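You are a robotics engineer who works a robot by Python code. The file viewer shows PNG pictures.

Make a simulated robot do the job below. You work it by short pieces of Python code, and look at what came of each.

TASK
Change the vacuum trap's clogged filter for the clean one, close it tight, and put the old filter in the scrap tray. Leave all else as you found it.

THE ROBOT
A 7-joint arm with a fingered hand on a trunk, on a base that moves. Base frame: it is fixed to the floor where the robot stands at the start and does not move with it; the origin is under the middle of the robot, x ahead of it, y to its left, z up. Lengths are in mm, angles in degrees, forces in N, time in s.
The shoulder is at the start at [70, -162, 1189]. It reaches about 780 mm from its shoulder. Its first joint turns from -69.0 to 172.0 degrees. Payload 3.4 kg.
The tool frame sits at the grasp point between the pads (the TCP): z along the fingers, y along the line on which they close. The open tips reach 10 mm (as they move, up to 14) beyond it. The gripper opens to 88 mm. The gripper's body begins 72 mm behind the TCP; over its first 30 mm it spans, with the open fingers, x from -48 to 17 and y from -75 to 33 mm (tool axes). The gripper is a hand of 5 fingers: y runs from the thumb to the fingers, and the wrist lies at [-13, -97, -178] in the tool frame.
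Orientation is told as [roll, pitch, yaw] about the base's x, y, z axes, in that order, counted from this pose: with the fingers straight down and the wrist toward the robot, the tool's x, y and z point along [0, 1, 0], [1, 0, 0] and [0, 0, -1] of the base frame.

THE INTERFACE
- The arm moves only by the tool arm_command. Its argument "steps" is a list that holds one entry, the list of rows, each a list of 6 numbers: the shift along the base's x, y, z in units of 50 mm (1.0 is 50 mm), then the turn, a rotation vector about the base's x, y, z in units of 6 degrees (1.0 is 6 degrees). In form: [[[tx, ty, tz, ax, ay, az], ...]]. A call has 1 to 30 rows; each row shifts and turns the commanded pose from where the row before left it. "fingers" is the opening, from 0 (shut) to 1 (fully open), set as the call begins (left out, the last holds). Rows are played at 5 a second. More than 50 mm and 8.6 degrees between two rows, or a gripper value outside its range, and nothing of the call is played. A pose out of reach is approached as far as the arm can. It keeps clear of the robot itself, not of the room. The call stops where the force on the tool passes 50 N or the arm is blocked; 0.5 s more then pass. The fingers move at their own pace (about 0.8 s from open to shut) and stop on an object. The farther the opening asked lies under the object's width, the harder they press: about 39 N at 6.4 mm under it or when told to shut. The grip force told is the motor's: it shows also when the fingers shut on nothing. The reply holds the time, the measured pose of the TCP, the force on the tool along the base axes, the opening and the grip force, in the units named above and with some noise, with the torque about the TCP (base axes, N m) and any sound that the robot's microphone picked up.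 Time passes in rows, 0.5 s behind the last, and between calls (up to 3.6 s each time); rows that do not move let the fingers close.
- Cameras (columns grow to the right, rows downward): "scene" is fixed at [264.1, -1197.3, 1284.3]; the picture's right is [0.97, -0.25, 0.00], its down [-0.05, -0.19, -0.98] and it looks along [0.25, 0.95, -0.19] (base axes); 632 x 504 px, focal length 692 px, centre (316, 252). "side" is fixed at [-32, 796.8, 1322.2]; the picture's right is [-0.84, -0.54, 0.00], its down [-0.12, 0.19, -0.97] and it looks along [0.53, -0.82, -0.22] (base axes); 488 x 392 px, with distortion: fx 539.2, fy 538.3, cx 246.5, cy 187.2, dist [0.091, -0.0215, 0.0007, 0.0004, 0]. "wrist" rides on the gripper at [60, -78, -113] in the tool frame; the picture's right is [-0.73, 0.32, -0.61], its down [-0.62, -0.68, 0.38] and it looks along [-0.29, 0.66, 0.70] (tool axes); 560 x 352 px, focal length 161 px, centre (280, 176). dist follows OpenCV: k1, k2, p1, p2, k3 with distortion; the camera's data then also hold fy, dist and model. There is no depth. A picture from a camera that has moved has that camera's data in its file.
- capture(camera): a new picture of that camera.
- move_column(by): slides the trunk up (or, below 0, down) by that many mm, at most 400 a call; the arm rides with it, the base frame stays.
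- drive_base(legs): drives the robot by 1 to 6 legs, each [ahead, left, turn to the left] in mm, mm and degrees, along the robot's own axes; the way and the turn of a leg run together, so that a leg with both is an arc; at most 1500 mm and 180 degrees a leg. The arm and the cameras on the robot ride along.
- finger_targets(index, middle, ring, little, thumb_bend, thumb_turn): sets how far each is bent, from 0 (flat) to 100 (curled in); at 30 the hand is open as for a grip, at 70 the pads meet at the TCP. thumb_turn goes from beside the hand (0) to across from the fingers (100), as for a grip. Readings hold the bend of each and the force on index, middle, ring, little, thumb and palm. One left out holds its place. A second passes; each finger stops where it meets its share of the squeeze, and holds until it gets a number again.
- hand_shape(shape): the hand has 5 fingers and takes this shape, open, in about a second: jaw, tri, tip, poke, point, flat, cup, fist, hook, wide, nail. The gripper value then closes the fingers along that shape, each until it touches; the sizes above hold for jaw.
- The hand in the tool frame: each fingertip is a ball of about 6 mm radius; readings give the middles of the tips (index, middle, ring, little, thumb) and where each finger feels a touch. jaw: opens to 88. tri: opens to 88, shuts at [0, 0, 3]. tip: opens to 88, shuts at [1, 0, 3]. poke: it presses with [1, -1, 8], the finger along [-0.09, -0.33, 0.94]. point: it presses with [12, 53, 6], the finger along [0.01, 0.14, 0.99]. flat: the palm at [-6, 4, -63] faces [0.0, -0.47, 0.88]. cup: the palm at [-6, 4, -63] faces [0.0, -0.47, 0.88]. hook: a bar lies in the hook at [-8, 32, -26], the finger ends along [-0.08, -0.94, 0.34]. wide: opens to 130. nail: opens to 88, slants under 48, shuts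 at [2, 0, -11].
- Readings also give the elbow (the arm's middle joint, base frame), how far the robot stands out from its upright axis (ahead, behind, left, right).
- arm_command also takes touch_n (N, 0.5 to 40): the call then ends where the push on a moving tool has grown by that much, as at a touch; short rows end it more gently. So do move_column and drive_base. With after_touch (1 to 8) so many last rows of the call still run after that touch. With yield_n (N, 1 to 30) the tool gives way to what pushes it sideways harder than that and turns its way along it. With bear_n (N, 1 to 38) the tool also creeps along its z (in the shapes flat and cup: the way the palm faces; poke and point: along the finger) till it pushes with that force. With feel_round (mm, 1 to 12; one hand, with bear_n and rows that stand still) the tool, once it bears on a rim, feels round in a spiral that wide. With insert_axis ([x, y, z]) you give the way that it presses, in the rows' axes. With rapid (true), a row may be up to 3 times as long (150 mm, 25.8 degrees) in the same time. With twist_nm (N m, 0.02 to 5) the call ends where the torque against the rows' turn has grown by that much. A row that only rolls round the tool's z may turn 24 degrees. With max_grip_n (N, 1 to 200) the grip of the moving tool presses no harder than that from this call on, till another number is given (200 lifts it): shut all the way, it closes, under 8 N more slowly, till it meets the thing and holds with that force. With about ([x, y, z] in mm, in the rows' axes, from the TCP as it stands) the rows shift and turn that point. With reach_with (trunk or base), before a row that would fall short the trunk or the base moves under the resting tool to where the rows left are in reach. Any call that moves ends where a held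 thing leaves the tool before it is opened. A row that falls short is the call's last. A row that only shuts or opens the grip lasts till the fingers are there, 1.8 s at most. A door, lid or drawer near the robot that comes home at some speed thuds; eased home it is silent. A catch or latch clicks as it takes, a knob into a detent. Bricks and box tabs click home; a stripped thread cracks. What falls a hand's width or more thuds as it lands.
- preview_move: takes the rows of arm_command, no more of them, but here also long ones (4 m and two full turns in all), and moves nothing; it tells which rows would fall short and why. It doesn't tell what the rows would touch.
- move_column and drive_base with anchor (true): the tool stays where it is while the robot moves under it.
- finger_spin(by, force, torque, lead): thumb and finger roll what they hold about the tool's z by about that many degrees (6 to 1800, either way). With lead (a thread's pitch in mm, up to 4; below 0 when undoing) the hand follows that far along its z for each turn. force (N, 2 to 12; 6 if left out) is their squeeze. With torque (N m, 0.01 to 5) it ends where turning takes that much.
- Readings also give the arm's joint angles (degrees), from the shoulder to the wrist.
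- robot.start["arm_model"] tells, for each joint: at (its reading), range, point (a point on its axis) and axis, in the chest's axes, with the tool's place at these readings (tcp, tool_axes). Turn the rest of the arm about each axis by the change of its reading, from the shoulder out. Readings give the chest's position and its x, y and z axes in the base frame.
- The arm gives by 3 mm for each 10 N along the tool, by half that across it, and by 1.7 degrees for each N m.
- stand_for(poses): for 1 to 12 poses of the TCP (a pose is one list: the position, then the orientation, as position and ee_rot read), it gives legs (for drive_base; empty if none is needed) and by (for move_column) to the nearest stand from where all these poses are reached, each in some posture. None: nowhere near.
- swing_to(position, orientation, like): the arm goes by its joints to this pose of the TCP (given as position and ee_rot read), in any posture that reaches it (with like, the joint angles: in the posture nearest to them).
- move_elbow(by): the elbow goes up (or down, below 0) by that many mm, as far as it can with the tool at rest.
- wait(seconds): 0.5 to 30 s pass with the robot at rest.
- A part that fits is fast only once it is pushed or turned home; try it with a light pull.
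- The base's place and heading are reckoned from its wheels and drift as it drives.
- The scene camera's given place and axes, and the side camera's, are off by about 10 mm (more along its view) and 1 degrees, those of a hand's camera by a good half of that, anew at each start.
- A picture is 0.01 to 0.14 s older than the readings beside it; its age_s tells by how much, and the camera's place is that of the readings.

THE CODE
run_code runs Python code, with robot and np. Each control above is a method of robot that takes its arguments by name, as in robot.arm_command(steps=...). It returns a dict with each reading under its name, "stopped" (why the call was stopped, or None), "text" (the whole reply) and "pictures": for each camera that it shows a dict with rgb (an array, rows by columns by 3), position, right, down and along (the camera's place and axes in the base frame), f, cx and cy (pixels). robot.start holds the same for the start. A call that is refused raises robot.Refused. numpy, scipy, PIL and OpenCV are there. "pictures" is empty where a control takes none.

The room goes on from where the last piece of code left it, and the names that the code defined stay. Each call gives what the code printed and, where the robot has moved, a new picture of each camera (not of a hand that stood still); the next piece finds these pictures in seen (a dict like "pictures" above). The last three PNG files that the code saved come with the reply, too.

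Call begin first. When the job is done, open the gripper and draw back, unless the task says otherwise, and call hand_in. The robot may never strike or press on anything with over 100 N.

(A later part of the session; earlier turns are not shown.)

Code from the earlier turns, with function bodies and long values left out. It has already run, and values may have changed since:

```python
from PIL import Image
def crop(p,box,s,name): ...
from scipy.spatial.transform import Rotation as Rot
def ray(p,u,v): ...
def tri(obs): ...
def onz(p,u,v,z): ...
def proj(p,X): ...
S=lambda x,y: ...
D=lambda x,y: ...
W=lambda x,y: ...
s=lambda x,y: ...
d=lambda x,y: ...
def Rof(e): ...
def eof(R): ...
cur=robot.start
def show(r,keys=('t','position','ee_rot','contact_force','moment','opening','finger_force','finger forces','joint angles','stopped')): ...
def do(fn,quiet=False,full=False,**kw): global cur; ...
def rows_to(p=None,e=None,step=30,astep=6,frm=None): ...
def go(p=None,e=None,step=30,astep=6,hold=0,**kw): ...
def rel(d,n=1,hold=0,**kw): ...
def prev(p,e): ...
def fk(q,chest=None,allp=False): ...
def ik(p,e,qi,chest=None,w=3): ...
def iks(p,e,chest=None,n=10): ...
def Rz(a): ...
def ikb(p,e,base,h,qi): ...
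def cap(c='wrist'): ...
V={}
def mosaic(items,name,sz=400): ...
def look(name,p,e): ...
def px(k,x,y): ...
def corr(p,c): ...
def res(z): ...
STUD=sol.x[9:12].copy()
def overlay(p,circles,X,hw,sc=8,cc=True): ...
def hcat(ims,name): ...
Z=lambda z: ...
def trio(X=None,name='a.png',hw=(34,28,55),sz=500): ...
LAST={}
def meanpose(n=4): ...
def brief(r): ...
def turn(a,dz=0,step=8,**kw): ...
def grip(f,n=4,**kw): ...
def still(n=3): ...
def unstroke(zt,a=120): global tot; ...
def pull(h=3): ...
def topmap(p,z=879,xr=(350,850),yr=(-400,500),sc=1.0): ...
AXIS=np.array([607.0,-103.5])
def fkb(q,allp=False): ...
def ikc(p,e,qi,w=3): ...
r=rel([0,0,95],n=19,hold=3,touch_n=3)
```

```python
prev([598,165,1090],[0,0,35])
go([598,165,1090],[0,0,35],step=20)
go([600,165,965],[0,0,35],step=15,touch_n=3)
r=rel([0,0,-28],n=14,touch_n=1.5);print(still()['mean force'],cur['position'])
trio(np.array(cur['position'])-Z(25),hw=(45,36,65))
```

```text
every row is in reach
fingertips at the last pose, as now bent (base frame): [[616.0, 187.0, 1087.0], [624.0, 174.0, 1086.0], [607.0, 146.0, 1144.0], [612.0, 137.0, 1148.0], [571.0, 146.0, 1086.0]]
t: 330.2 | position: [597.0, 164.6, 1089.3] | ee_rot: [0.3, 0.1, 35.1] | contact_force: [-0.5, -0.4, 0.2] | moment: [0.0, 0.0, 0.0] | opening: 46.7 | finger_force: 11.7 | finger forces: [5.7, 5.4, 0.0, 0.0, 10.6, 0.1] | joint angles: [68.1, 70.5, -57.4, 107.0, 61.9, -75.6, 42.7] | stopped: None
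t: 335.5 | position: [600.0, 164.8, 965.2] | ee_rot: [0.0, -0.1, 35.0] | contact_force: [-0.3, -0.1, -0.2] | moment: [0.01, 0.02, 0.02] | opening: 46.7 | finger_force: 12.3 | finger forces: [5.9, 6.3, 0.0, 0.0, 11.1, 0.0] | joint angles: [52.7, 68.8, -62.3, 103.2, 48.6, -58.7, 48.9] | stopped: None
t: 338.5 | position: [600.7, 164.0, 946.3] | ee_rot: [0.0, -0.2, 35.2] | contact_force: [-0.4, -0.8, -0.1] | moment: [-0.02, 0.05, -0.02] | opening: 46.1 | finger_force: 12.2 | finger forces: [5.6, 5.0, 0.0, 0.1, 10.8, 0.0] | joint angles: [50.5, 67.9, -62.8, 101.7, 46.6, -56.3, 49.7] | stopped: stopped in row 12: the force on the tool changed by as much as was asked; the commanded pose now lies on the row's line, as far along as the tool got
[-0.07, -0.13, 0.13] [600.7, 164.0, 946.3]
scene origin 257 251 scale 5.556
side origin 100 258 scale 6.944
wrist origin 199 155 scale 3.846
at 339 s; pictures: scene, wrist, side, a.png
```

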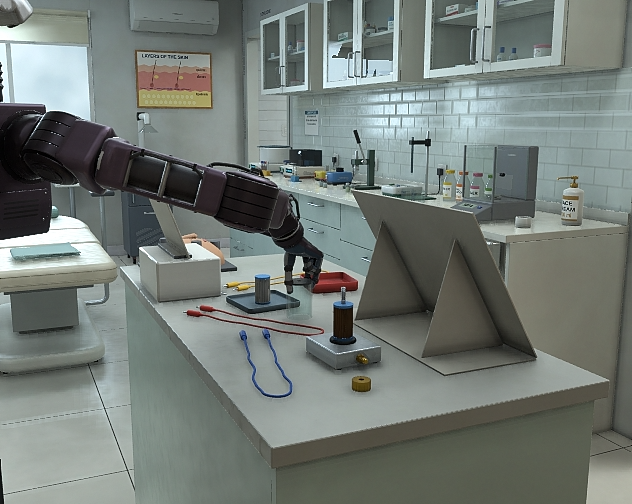

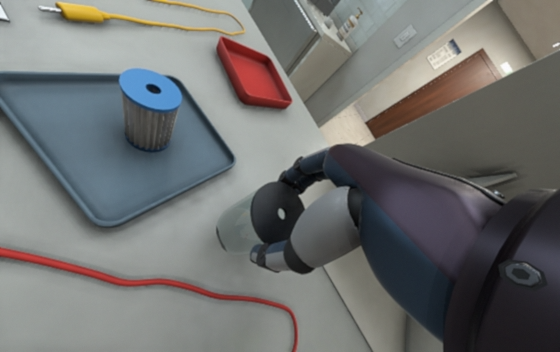

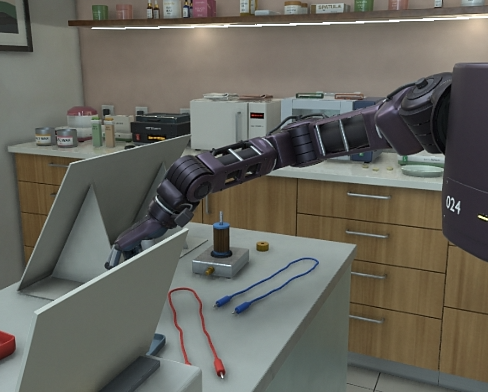

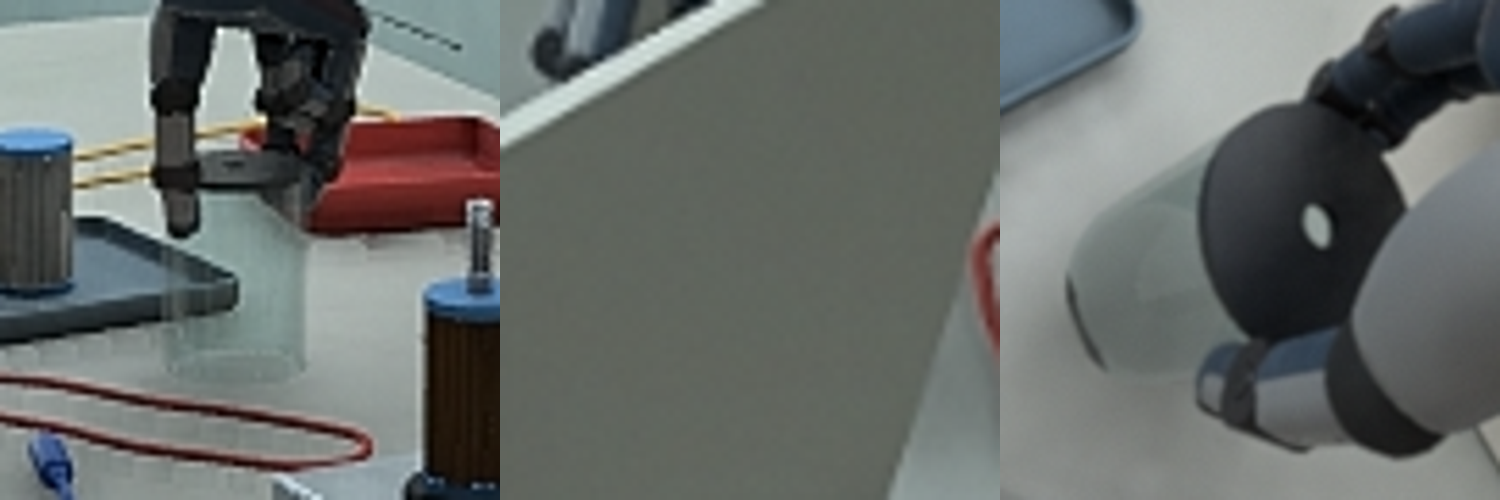

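```python
BOWL=np.array(cur['position']);BOWLE=[0,0,35]
brief(grip(0.86,5))
go([BOWL[0],BOWL[1],1000],None,step=12,quiet=True);V['w0']=cap()
go([595,150,1045],[0,0,30],quiet=True)
go([607.5,-104,1045],[0,0,15],step=25,hold=1,fingers=0.62)
V['old0']=cap()
go([607.5,-104,973],[0,0,15],step=10,hold=2,touch_n=3)
trio(STUD-Z(30),hw=(45,36,65))
```

```text
[600.8, 164.1, 946.3] [-0.1, -0.2, 35.2] F [0.5, -0.3, 0.1] M [0.01, 0.0, 0.03] op 75.7 [0.1, 0.0, 0.0, 0.0, 0.0, 0.0]  []
t: 346.7 | position: [608.2, -104.4, 1046.4] | ee_rot: [0.3, 0.0, 15.2] | contact_force: [-0.2, 0.3, 0.2] | moment: [0.02, -0.04, -0.01] | opening: 57.0 | finger_force: 0.1 | finger forces: [0.0, 0.0, 0.1, 0.0, 0.1, 0.0] | joint angles: [53.4, 112.4, -69.9, 108.9, 74.5, -40.6, 39.8] | stopped: None
t: 350.2 | position: [606.4, -103.3, 971.1] | ee_rot: [-0.3, -0.1, 15.2] | contact_force: [0.2, -0.6, -0.6] | moment: [-0.01, 0.01, 0.01] | opening: 57.0 | finger_force: 0.0 | finger forces: [0.0, 0.0, 0.0, 0.0, 0.0, 0.0] | joint angles: [51.9, 106.9, -81.4, 107.3, 57.5, -31.4, 54.1] | stopped: None
scene origin 298 260 scale 5.556
side origin 185 190 scale 6.944
wrist origin 213 149 scale 3.846
at 350 s; pictures: scene, wrist, side, a.png
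```

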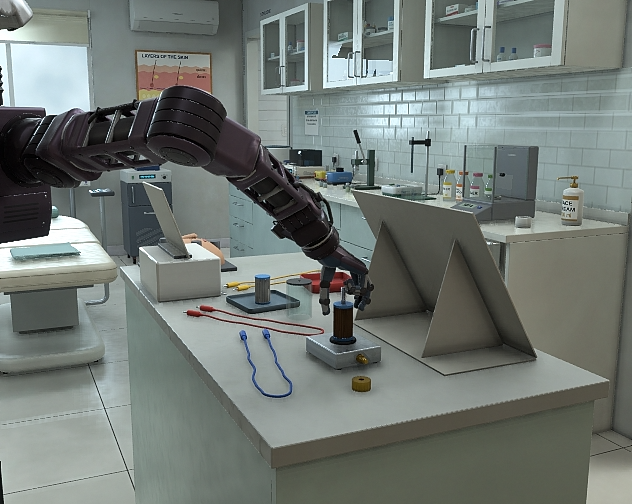

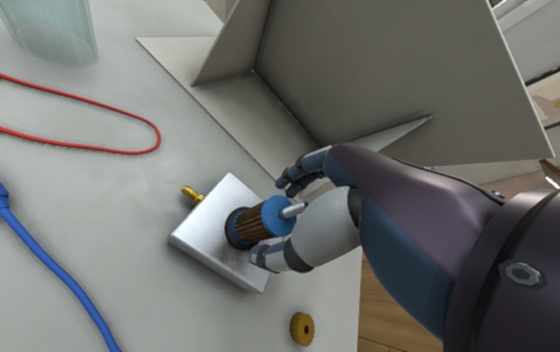

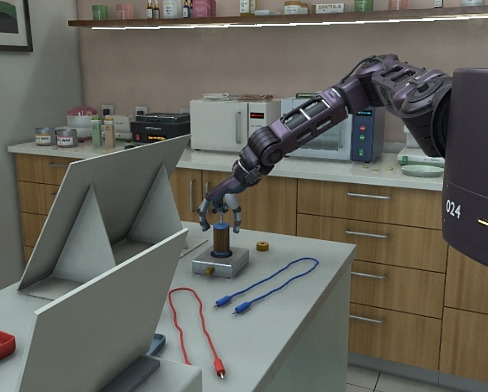

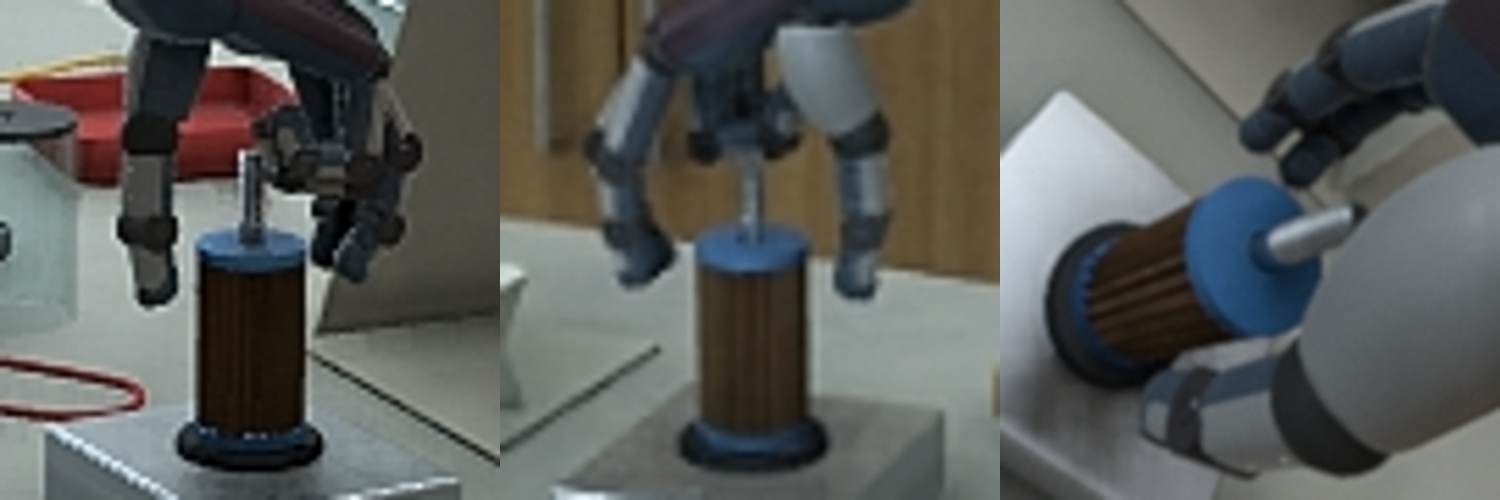

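```python
r=grip(0,8,max_grip_n=8);brief(r);print(r['fingertips'],r.get('touch'),r['mean force'])
OLD_T=np.array(r['position']);V['old_grip']=cap()
def lift_free(total,step=10,lim=1.2):
    done=0;side=np.zeros(2)
    while done<total:
        r=rel([side[0],side[1],step],n=3,hold=3,touch_n=6,quiet=True);f=np.array(r.get('mean force',r['contact_force']));print(r['position'],f,r['opening'],r['stopped'] or '')
        if r['stopped']: return r
        side=np.where(abs(f[:2])>lim,np.sign(f[:2])*0.75,0);done+=step
    return r
lift_free(110)
trio(STUD+Z(20),hw=(45,36,65))
```

```text
[606.8, -103.3, 971.0] [-0.3, -0.1, 15.2] F [0.7, 0.0, 0.4] M [0.01, -0.07, -0.03] op 26.1 [3.9, 4.6, 0.0, 0.0, 6.9, 0.0]  []
[[6.7, 16.8, 3.0], [-7.2, 18.9, 4.0], [-20.7, -4.3, -54.6], [-30.1, -4.9, -60.5], [1.1, -22.7, 1.6]] [[5.4, 14.1, 3.6], [-6.9, 14.2, 3.7], None, None, [0.0, -18.3, 1.9]] [0.75, 0.07, 0.04]
[606.4, -103.8, 980.7] [ 0.58 -0.03 -0.28] 26.2 
[606.1, -102.0, 990.4] [ 2.49  0.37 -0.85] 26.3 
[607.8, -102.7, 1000.2] [ 1.    0.53 -0.36] 27.2 
[608.2, -102.8, 1009.9] [ 1.08  0.72 -0.56] 27.1 
[606.7, -102.9, 1020.9] [ 1.53  0.55 -0.22] 26.6 
[607.0, -102.5, 1029.0] [ 0.26  0.55 -0.41] 26.6 
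[607.3, -103.2, 1039.7] [ 0.26  0.56 -0.19] 26.6 
[607.0, -102.1, 1050.3] [-0.15  0.26  0.01] 25.8 
[607.3, -101.9, 1059.7] [ 0.03  0.35 -0.14] 25.2 
[607.2, -101.4, 1070.6] [0.12 0.18 0.02] 25.3 
[607.0, -104.2, 1078.1] [-0.41  0.11 -0.33] 25.3 
scene origin 298 232 scale 5.556
side origin 185 167 scale 6.944
wrist origin 181 161 scale 3.846
at 369 s; pictures: scene, wrist, side, a.png
```

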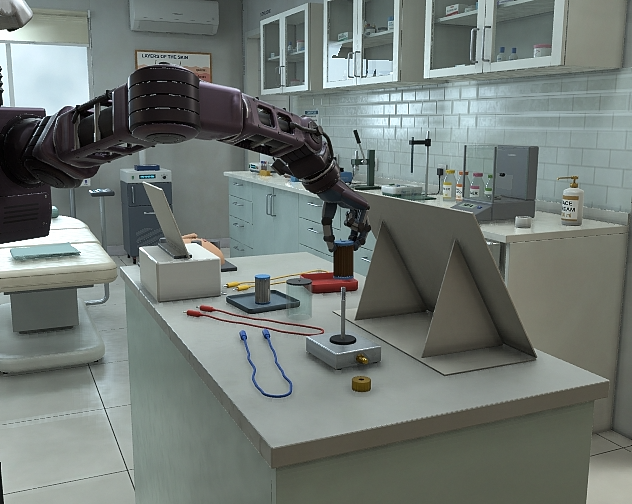

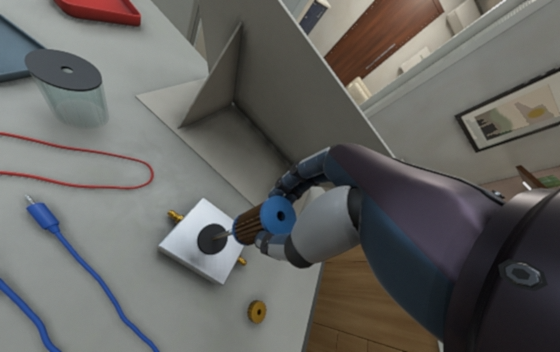

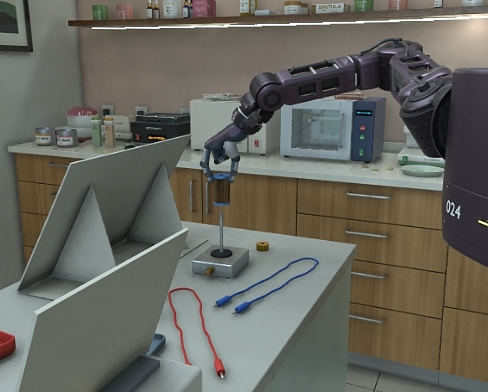

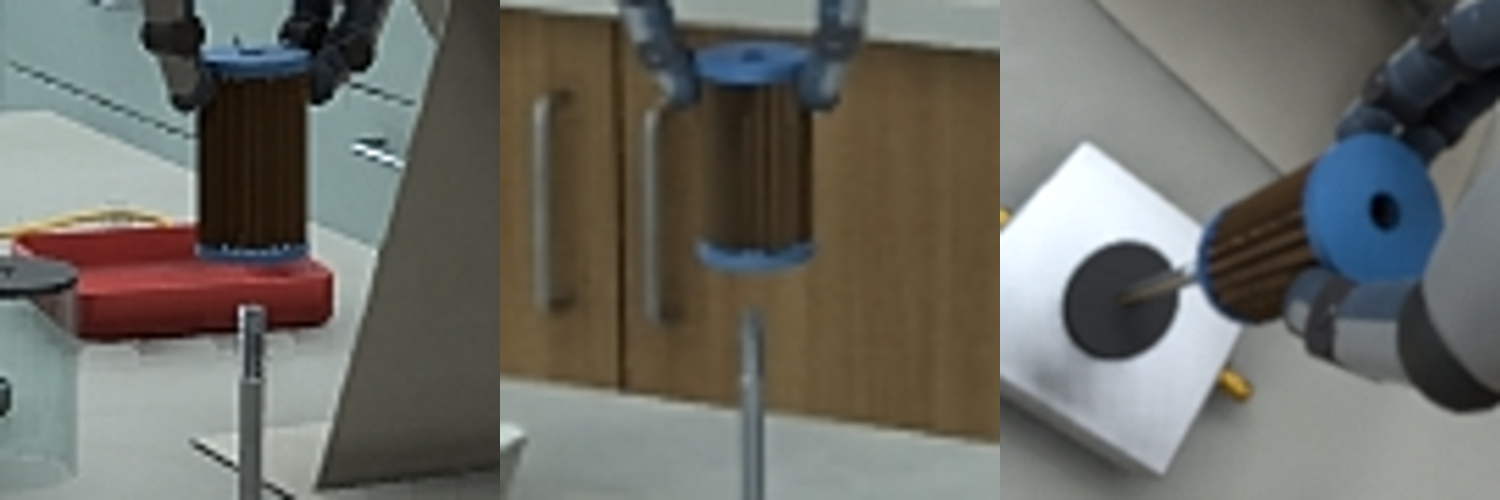

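```python
V['ref_side']=LAST['side'];V['ref_scene']=LAST['scene']
go([590,150,1075],[0,0,30],step=22,quiet=True)
go([610,300,1055],[0,0,38],step=22)
V['t0']=cap()
print(robot.preview_move(steps=[rows_to([718,388,1010],[0,0,38],25)+[[0,0,-0.5,0,0,0]]*3])['text'])
topmap(V['t0'],z=903,xr=(600,850),yr=(280,520),sc=3).save('a.png')
```

```text
t: 374.1 | position: [611.7, 299.7, 1055.1] | ee_rot: [0.4, 0.2, 38.1] | contact_force: [-0.5, 1.6, -0.3] | moment: [0.03, -0.02, 0.0] | opening: 25.8 | finger_force: 7.8 | finger forces: [3.6, 4.1, 0.0, 0.0, 7.5, 0.1] | joint angles: [79.8, 47.7, -74.2, 84.7, 57.8, -69.7, 44.0] | stopped: None
would fall short: row 6, 8, 9 (row 6: the arm is stretched; short by 26.0 mm and 0.0 degrees; no clear posture reaches the last pose from here; it does with the base 100.0 mm ahead and 0.0 to the left; with reach_with the robot looks for a place from which the rows are in reach)
fingertips at the last pose, as now bent (base frame): [[724.0, 403.0, 933.0], [734.0, 391.0, 933.0], [726.0, 368.0, 991.0], [731.0, 360.0, 996.0], [697.0, 374.0, 933.0]]
at 374 s; pictures: scene, wrist, side, a.png
```

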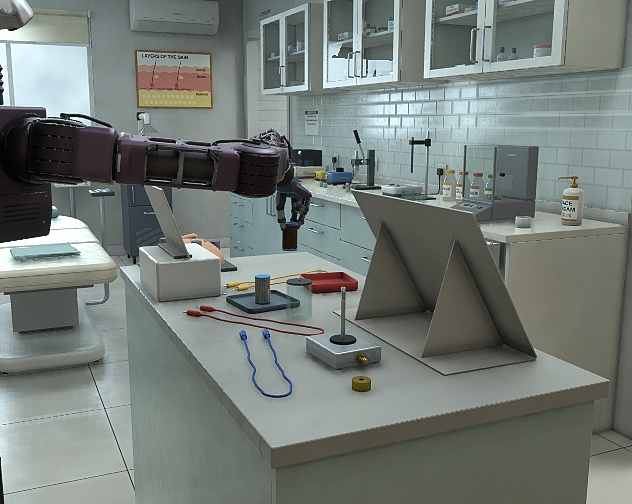

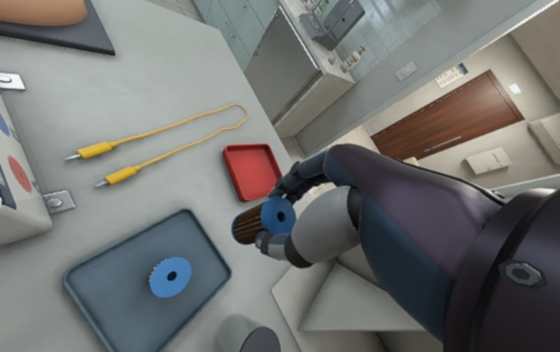

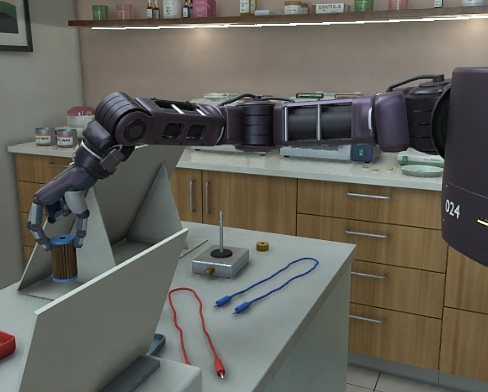

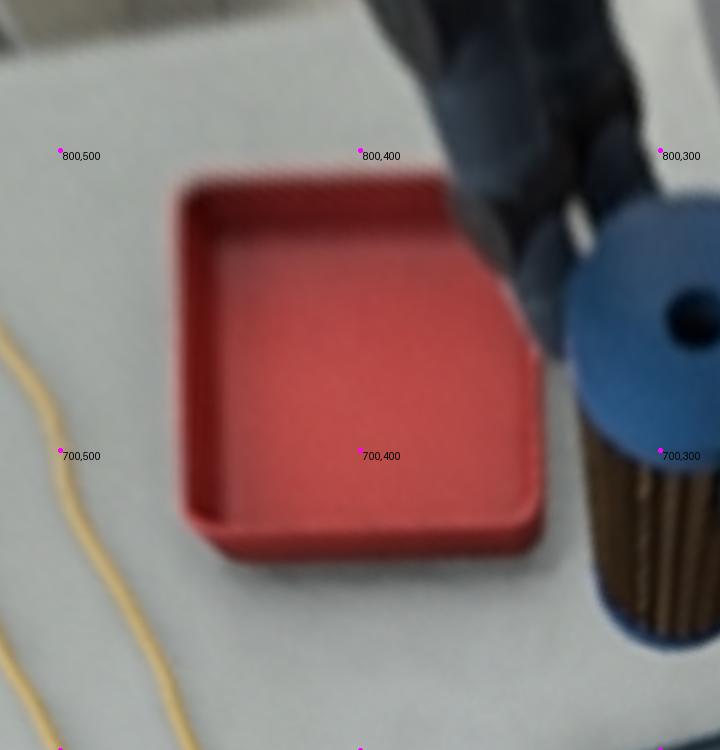

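```python
r=do('move_column',by=-55)
for tgt in ([714,380],[708,374]):
    print(robot.preview_move(steps=[rows_to([tgt[0],tgt[1],985],[0,0,38],15)+[[0,0,-0.25,0,0,0]]*4])['text'])
```

```text
t: 375.4 | position: [610.7, 301.0, 1002.5] | ee_rot: [0.5, 0.2, 38.1] | contact_force: [0.2, 0.2, -0.3] | moment: [-0.03, -0.02, 0.01] | opening: 25.8 | finger_force: 8.0 | finger forces: [3.6, 4.2, 0.1, 0.0, 7.5, 0.0] | joint angles: [80.1, 47.7, -74.4, 84.9, 57.9, -69.7, 44.2] | stopped: None
would fall short: row 8, 9, 13 (row 8: the arm is stretched; short by 3.0 mm and 0.0 degrees; no clear posture reaches the last pose from here; it does with the base 100.0 mm ahead and 0.0 to the left; with reach_with the robot looks for a place from which the rows are in reach)
fingertips at the last pose, as now bent (base frame): [[722.0, 396.0, 931.0], [732.0, 384.0, 931.0], [723.0, 361.0, 989.0], [729.0, 352.0, 994.0], [695.0, 366.0, 931.0]]
would fall short: row 9, 13 (row 9: the arm is stretched; short by 9.0 mm and 0.0 degrees; no clear posture reaches the last pose from here; it does with the base 100.0 mm ahead and 0.0 to the left; it does with the tool turned by [18.0, -24.0, 0.0] degrees about the base axes; with reach_with the robot looks for a place from which the rows are in reach)
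fingertips at the last pose, as now bent (base frame): [[715.0, 389.0, 931.0], [726.0, 377.0, 931.0], [717.0, 354.0, 989.0], [722.0, 346.0, 994.0], [689.0, 360.0, 931.0]]
at 375 s; pictures: scene, wrist, side
```

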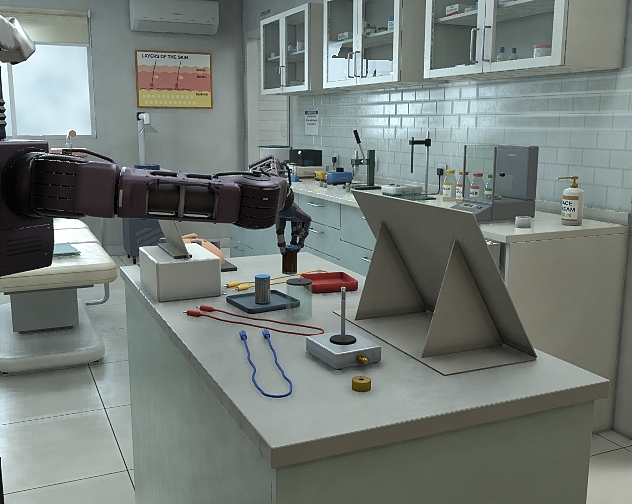

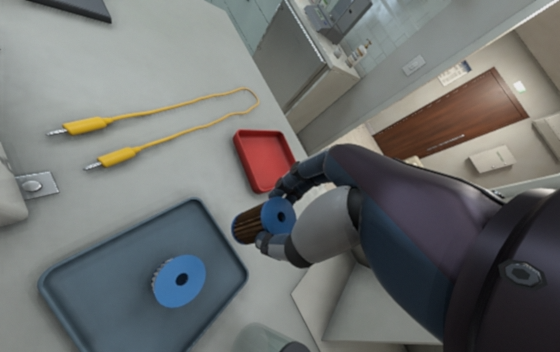

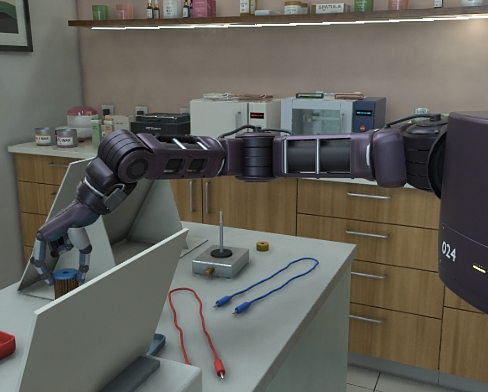

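```python
ax=np.array([np.sin(np.radians(36)),-np.cos(np.radians(36)),0])
Et=eof(Rot.from_rotvec(ax*np.radians(6)).as_matrix()@Rof([0,0,38]));print(Et)
tx=robot.preview_move(steps=[rows_to([709,376,985],Et,12)+[[0,0,-0.25,0,0,0]]*4])['text'];print(tx)
if 'every row' in tx:
    go([709,376,985],Et,step=10,hold=2,touch_n=4)
    V['t1']=cap();topmap(V['t1'],z=903,xr=(600,850),yr=(280,520),sc=3).save('b.png')
    trio(np.array(cur['position'])-Z(50),hw=(45,36,65))
```

```text
[-0.21 -6.   38.01]
every row is in reach
fingertips at the last pose, as now bent (base frame): [[716.0, 391.0, 932.0], [727.0, 379.0, 932.0], [713.0, 353.0, 988.0], [718.0, 344.0, 993.0], [690.0, 362.0, 928.0]]
t: 382.0 | position: [709.4, 374.4, 983.3] | ee_rot: [-0.4, -6.1, 38.2] | contact_force: [-0.1, -0.1, 0.1] | moment: [0.01, 0.0, -0.02] | opening: 25.8 | finger_force: 7.9 | finger forces: [3.4, 4.2, 0.0, 0.0, 7.2, 0.0] | joint angles: [82.1, 22.6, -70.6, 30.8, 61.0, -50.1, 15.7] | stopped: None
scene origin 280 222 scale 5.556
side origin -56 286 scale 6.944
wrist origin 182 165 scale 3.846
at 382 s; pictures: scene, wrist, side, b.png, a.png
```

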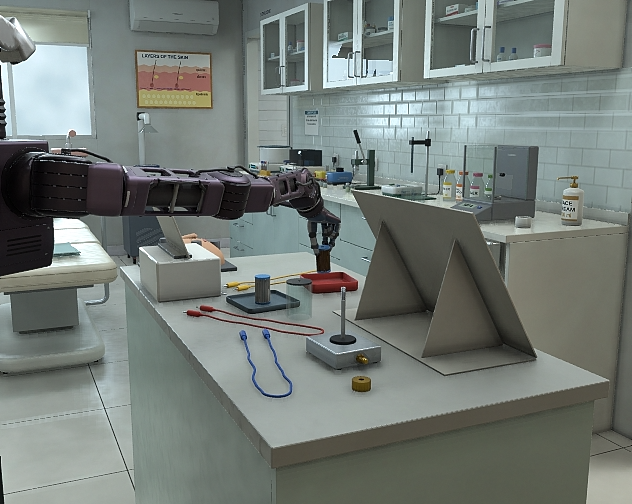

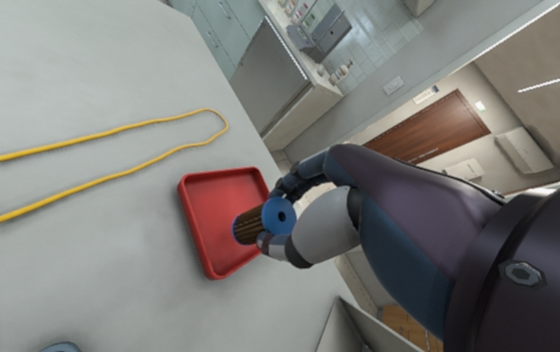

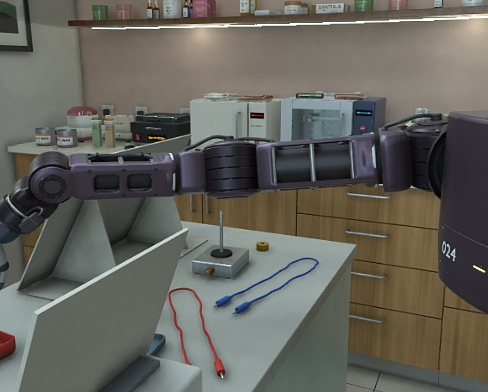

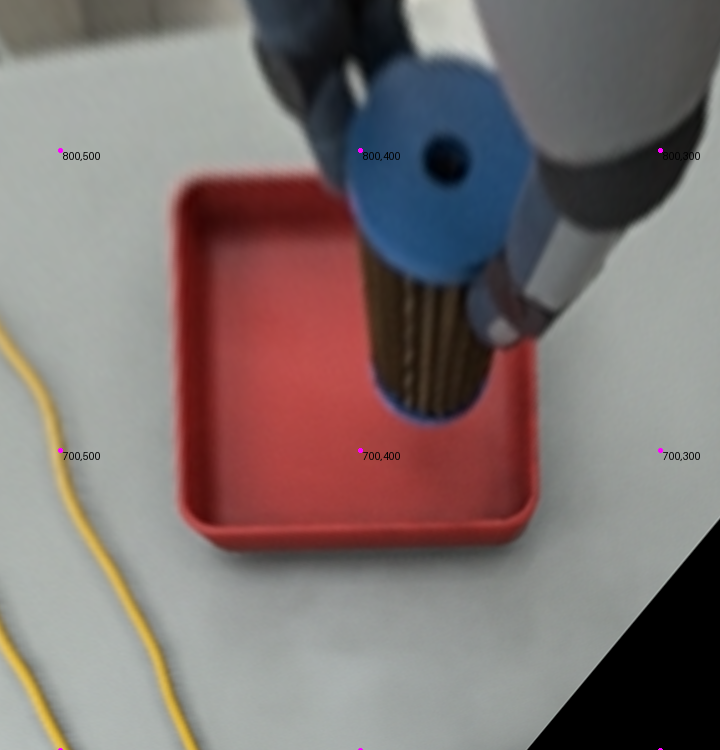

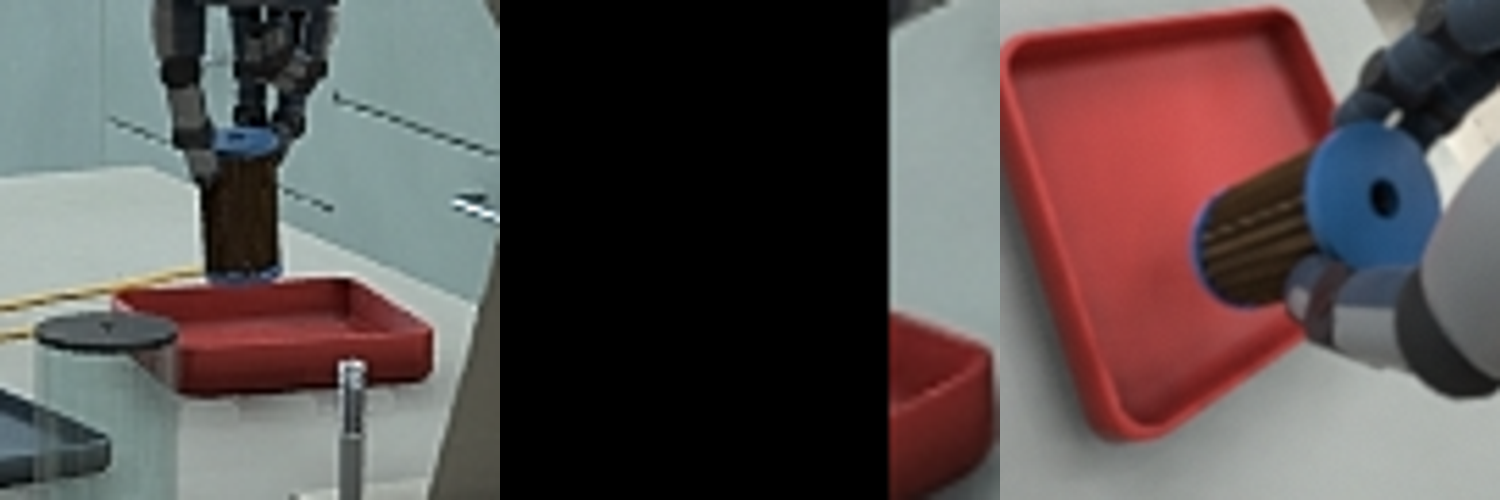

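```python
rel([0,2,-28],n=5,touch_n=2)
r=rel([0,0,-24],n=12,touch_n=1.5);print(still()['mean force'],cur['position'])
if r['stopped'] and 936<cur['position'][2]<948:
    brief(grip(0.38,3));brief(grip(0.44,3));brief(grip(0.66,4))
    rel([-6,-4,55],n=6)
trio([712,378,915],hw=(45,36,65))
```

```text
t: 383.5 | position: [709.3, 377.1, 957.7] | ee_rot: [-0.4, -6.1, 38.2] | contact_force: [-0.6, -1.2, 0.4] | moment: [0.0, 0.03, 0.01] | opening: 25.8 | finger_force: 7.7 | finger forces: [3.4, 4.1, 0.0, 0.0, 7.1, 0.0] | joint angles: [80.0, 20.1, -69.6, 25.5, 61.4, -46.4, 13.0] | stopped: None
t: 386.0 | position: [709.7, 377.7, 941.5] | ee_rot: [-0.4, -6.1, 38.2] | contact_force: [-0.6, 0.7, 1.4] | moment: [0.0, 0.02, -0.03] | opening: 25.8 | finger_force: 8.3 | finger forces: [3.6, 4.5, 0.0, 0.0, 7.3, 0.0] | joint angles: [79.0, 18.1, -68.6, 21.0, 62.1, -44.0, 10.2] | stopped: stopped in row 10: the force on the tool changed by as much as was asked; the commanded pose now lies on the row's line, as far along as the tool got
[0.02, 0.35, 1.07] [709.7, 377.8, 941.5]
[709.8, 377.8, 941.1] [-0.4, -6.1, 38.2] F [0.0, 0.6, 1.0] M [0.02, -0.01, 0.0] op 33.2 [0.0, 0.0, 0.0, 0.1, 0.0, 0.0]  []
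[709.8, 377.9, 941.1] [-0.4, -6.1, 38.2] F [-0.5, 0.1, 0.2] M [0.03, 0.03, -0.03] op 37.4 [0.0, 0.1, 0.0, 0.0, 0.0, 0.1]  []
[709.8, 377.9, 941.1] [-0.4, -6.1, 38.2] F [0.2, 0.7, 0.9] M [0.0, 0.0, 0.02] op 57.8 [0.0, 0.0, 0.1, 0.0, 0.0, 0.0]  []
t: 392.2 | position: [702.6, 372.4, 997.6] | ee_rot: [-0.4, -6.2, 38.2] | contact_force: [0.6, 0.3, -0.4] | moment: [0.03, 0.02, -0.01] | opening: 57.8 | finger_force: 0.0 | finger forces: [0.1, 0.0, 0.0, 0.1, 0.0, 0.0] | joint angles: [82.1, 25.2, -69.3, 37.1, 58.2, -53.4, 19.2] | stopped: None
scene origin 280 229 scale 5.556
side origin -58 298 scale 6.944
wrist origin 172 164 scale 3.846
at 392 s; pictures: scene, wrist, side, a.png
```

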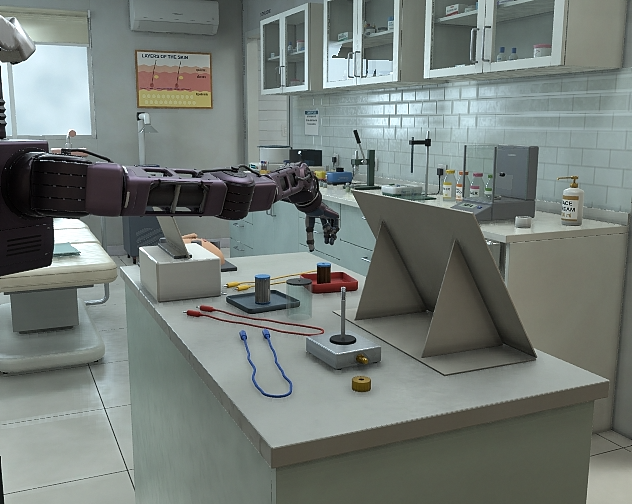

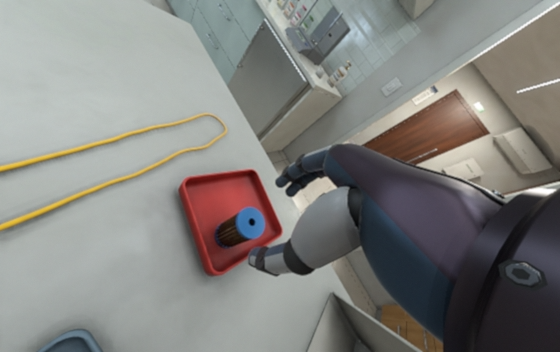

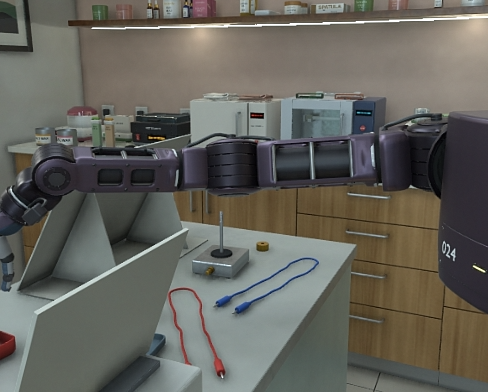

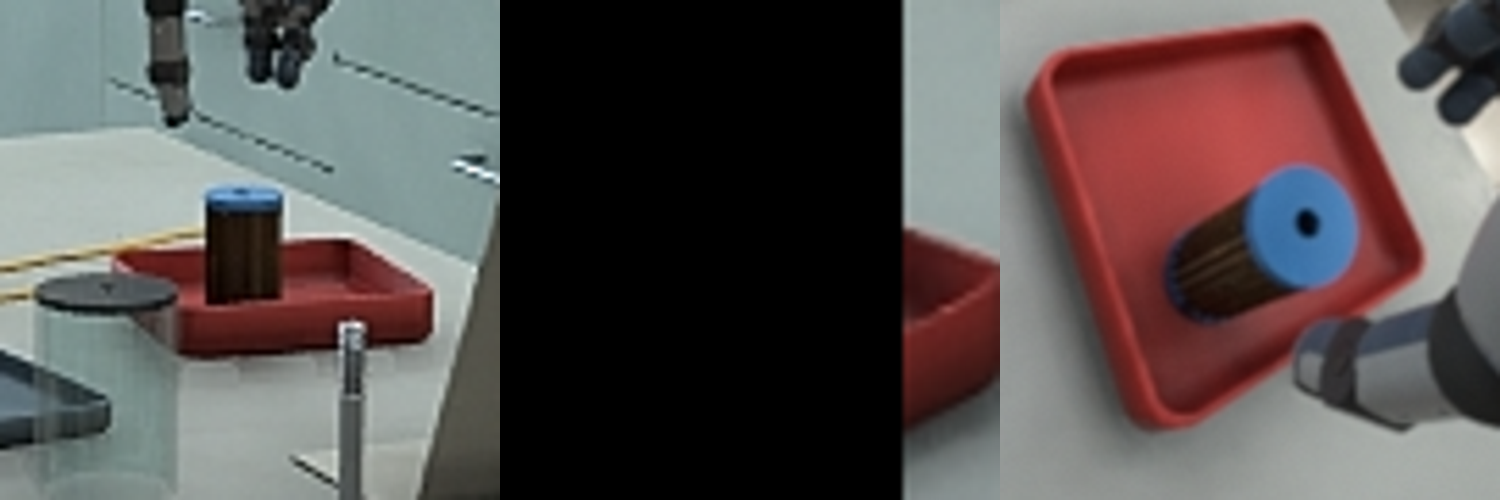

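```python
go([640,325,1000],[0,0,42],step=15,quiet=True)
do('move_column',by=55,quiet=True)
go([542.5,284.5,990],[0,0,50],step=20,hold=2,fingers=0.62)
p=cap();V['f0']=p
go([542.5,284.5,940],[0,0,50],step=8,hold=2,touch_n=2.5)
p=cap();V['f1']=p
H=np.array([542.2,284.3,946])
hcat([overlay(V[k],[(H,4.5,'red'),(H,17.5,'red'),(H-Z(62),17.5,'lime')],H-Z(20),42) for k in('f0','f1')],'b.png')
trio(H-Z(20),hw=(45,36,65))
```

```text
t: 397.8 | position: [542.5, 284.4, 988.3] | ee_rot: [-0.3, 0.4, 49.8] | contact_force: [-0.4, -0.5, -0.1] | moment: [0.0, 0.01, 0.05] | opening: 53.8 | finger_force: 0.0 | finger forces: [0.0, 0.1, 0.0, 0.0, 0.0, 0.0] | joint angles: [65.3, 52.8, -70.4, 100.9, 50.8, -64.5, 43.9] | stopped: None
t: 400.3 | position: [542.6, 284.5, 940.8] | ee_rot: [0.0, -0.1, 50.0] | contact_force: [0.4, 0.6, -0.4] | moment: [0.0, 0.04, 0.04] | opening: 53.8 | finger_force: 0.1 | finger forces: [0.0, 0.0, 0.1, 0.0, 0.0, 0.0] | joint angles: [61.8, 51.9, -73.9, 98.0, 46.3, -57.9, 46.2] | stopped: None
scene origin 218 238 scale 5.556
side origin 71 293 scale 6.944
wrist origin 203 155 scale 3.846
at 400 s; pictures: scene, wrist, side, b.png, a.png
```

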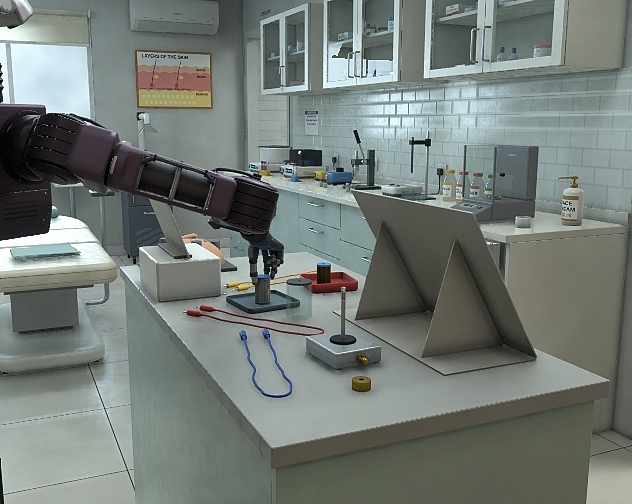

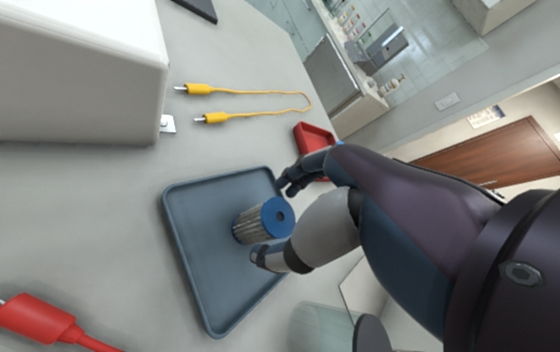

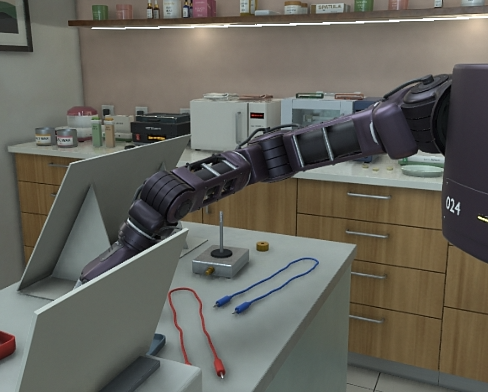

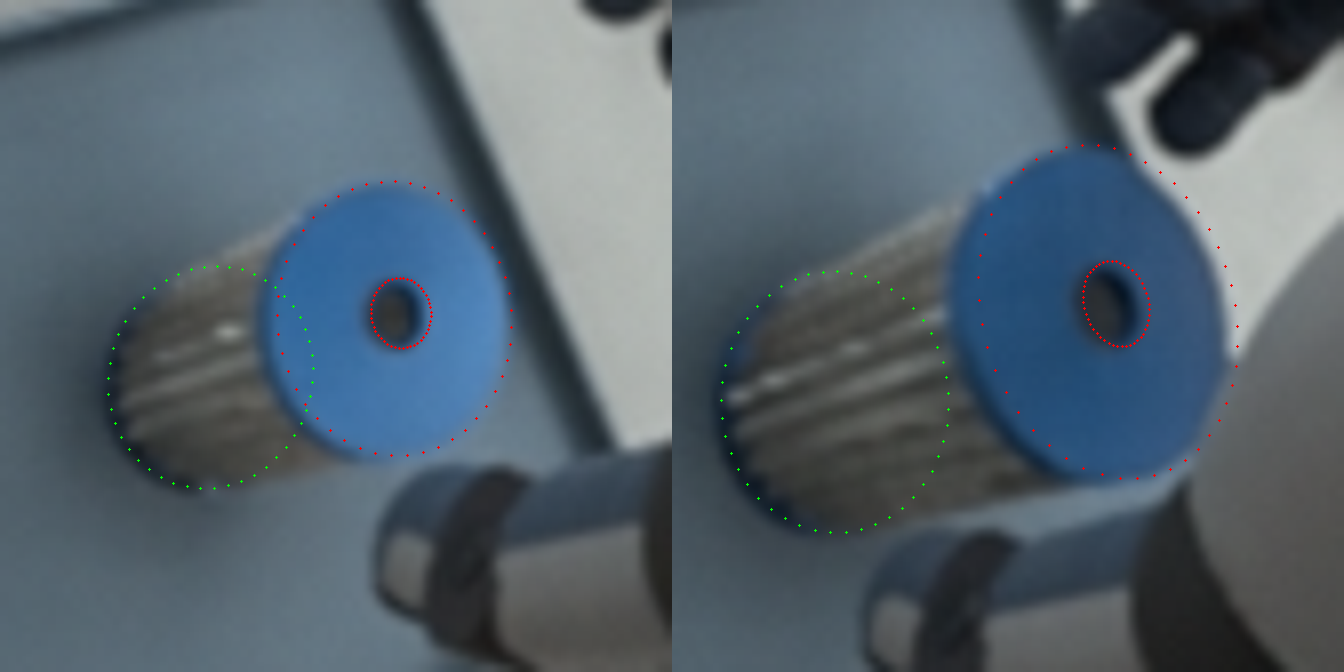

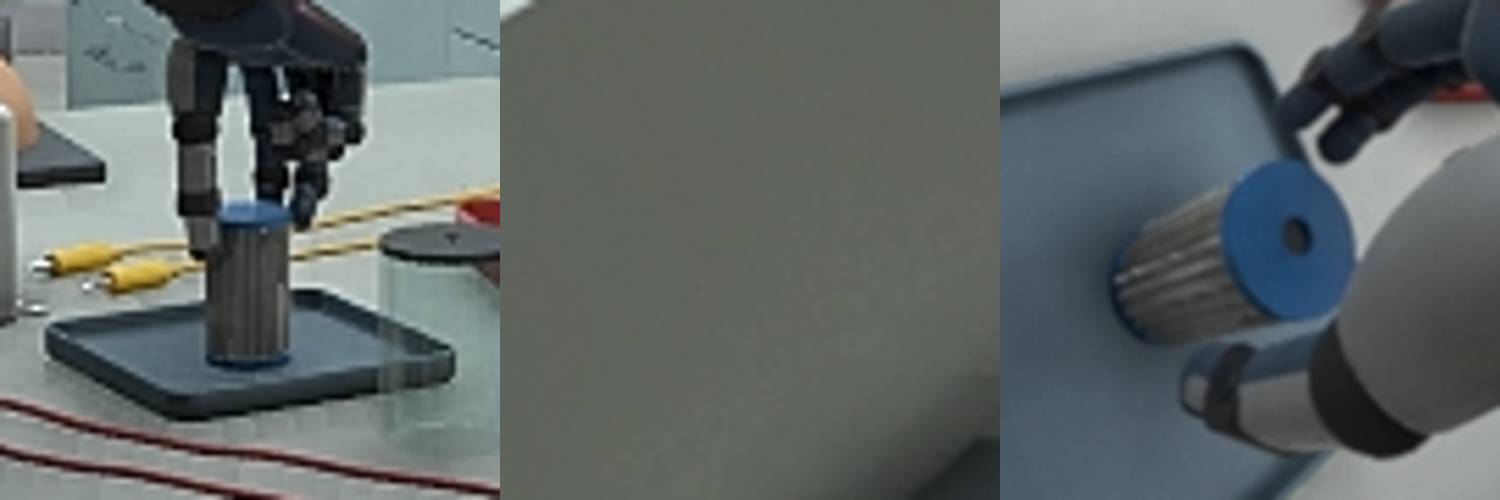

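```python
r=grip(0,8,max_grip_n=6);brief(r)
r=grip(0,4,max_grip_n=10);brief(r);print(r['fingertips'],r.get('touch'),r['mean force'])
r=rel([0,0,20],n=5,hold=2);V['f2']=cap()
hcat([Image.fromarray(V[k]['rgb']).crop((215,170,315,270)).resize((600,600),Image.BICUBIC) for k in('old_grip','f2')],'b.png')
go([545,270,1070],[0,0,48],step=18,quiet=True)
go([590,100,1085],[0,0,30],step=20,quiet=True)
go([607.5,-103.3,1085],[0,0,15],step=20,hold=2)
trio(STUD+Z(20),hw=(45,36,65))
```

```text
[542.6, 284.5, 940.8] [0.0, -0.1, 50.0] F [-0.1, 0.3, -0.5] M [0.0, 0.05, 0.03] op 28.0 [1.5, 2.4, 0.0, 0.1, 4.0, 0.1]  []
[542.6, 284.5, 940.8] [0.0, -0.1, 50.0] F [0.3, -0.6, -0.3] M [-0.03, 0.01, 0.0] op 26.2 [3.0, 4.0, 0.0, 0.0, 7.1, 0.1]  []
[[6.6, 17.1, 3.5], [-6.5, 18.8, 2.8], [-20.8, -3.5, -55.3], [-31.3, -5.5, -59.0], [-0.3, -22.6, 2.2]] [[4.9, 13.9, 3.4], [-7.3, 15.2, 3.4], None, None, [-0.7, -17.8, 2.8]] [-0.03, 0.27, -0.04]
t: 405.3 | position: [542.5, 285.1, 960.9] | ee_rot: [0.0, -0.1, 50.0] | contact_force: [0.0, 0.5, -0.3] | moment: [0.04, -0.04, -0.01] | opening: 25.9 | finger_force: 6.6 | finger forces: [3.1, 4.1, 0.1, 0.1, 7.2, 0.1] | joint angles: [63.6, 52.6, -73.0, 99.5, 48.2, -60.3, 45.5] | stopped: None
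t: 412.8 | position: [605.8, -101.0, 1084.7] | ee_rot: [0.2, -0.2, 14.8] | contact_force: [-0.5, -0.1, -0.3] | moment: [-0.01, -0.04, 0.0] | opening: 27.0 | finger_force: 6.9 | finger forces: [2.6, 4.5, 0.1, 0.1, 7.1, 0.0] | joint angles: [69.4, 111.8, -72.5, 110.2, 75.8, -53.7, 35.6] | stopped: None
scene origin 298 232 scale 5.556
side origin 185 167 scale 6.944
wrist origin 182 162 scale 3.846
at 413 s; pictures: scene, wrist, side, b.png, a.png
```

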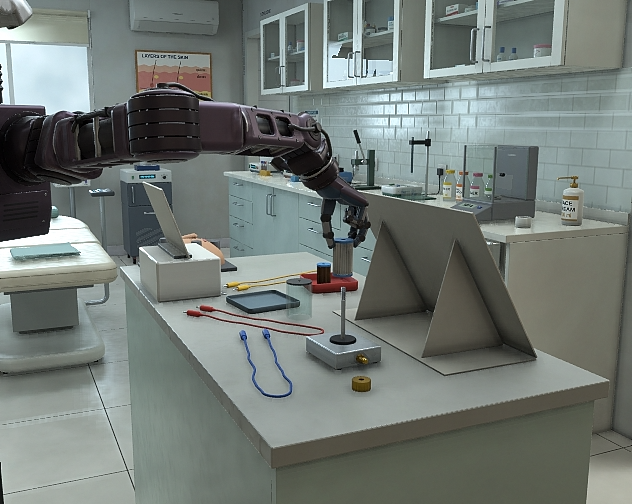

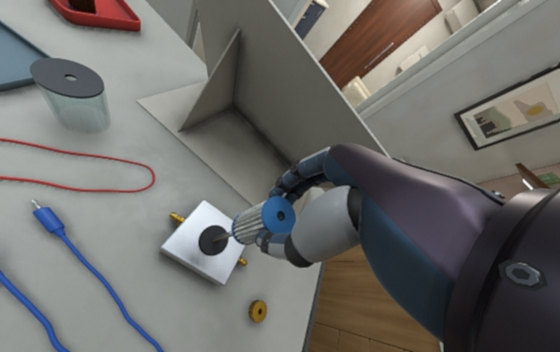

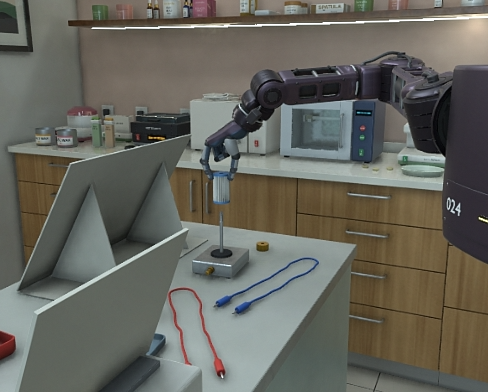

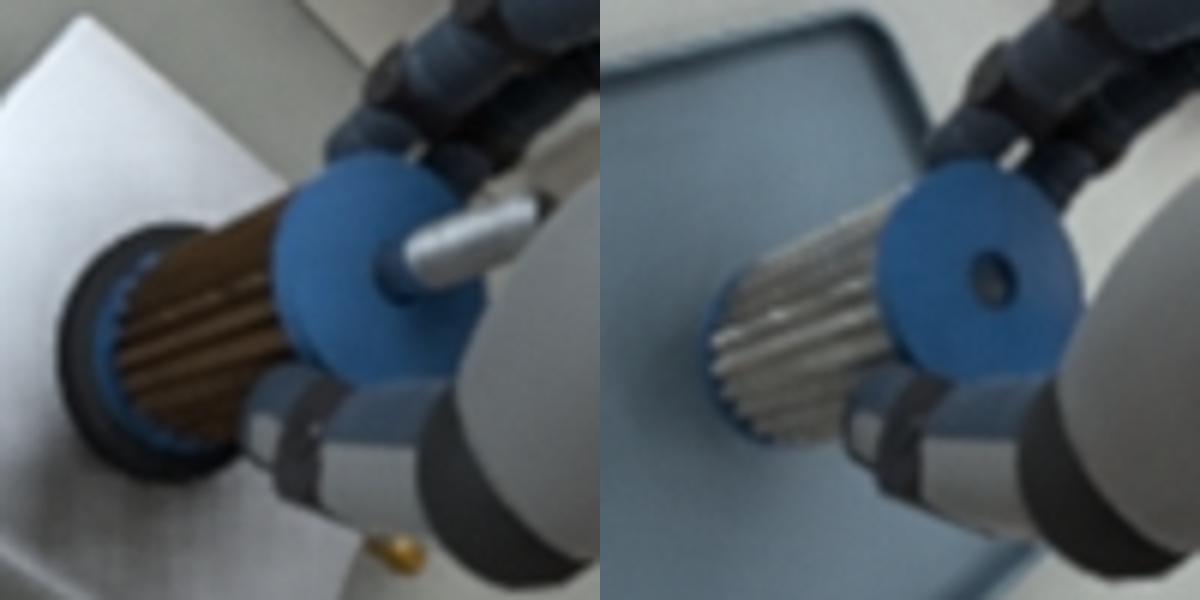

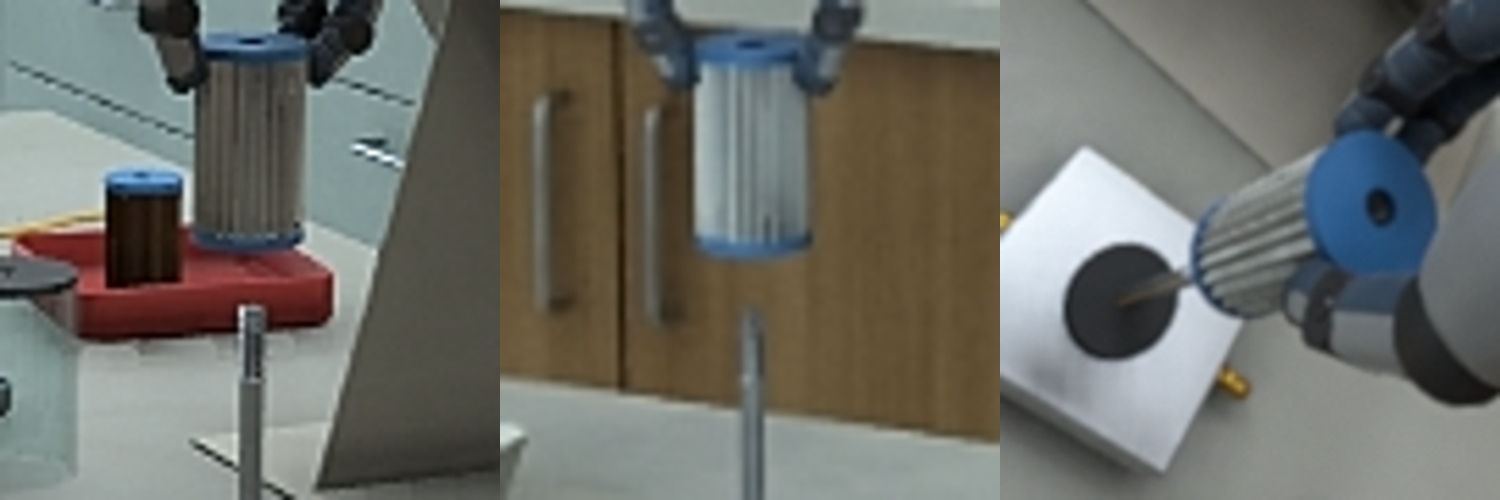

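```python
r=rel([0.5,-0.5,-16],n=4,hold=3,touch_n=2)
trio(STUD+Z(8),hw=(20,16,40))
```

```text
t: 414.4 | position: [608.0, -101.9, 1069.2] | ee_rot: [0.2, -0.2, 14.8] | contact_force: [0.5, 0.8, -1.0] | moment: [0.0, -0.03, 0.02] | opening: 27.0 | finger_force: 7.3 | finger forces: [2.7, 4.5, 0.0, 0.0, 7.2, 0.0] | joint angles: [68.6, 111.5, -75.1, 109.8, 74.2, -50.6, 36.6] | stopped: None
scene origin 323 263 scale 12.5
side origin 205 193 scale 15.625
wrist origin 207 187 scale 6.25
at 414 s; pictures: scene, wrist, side, a.png
```

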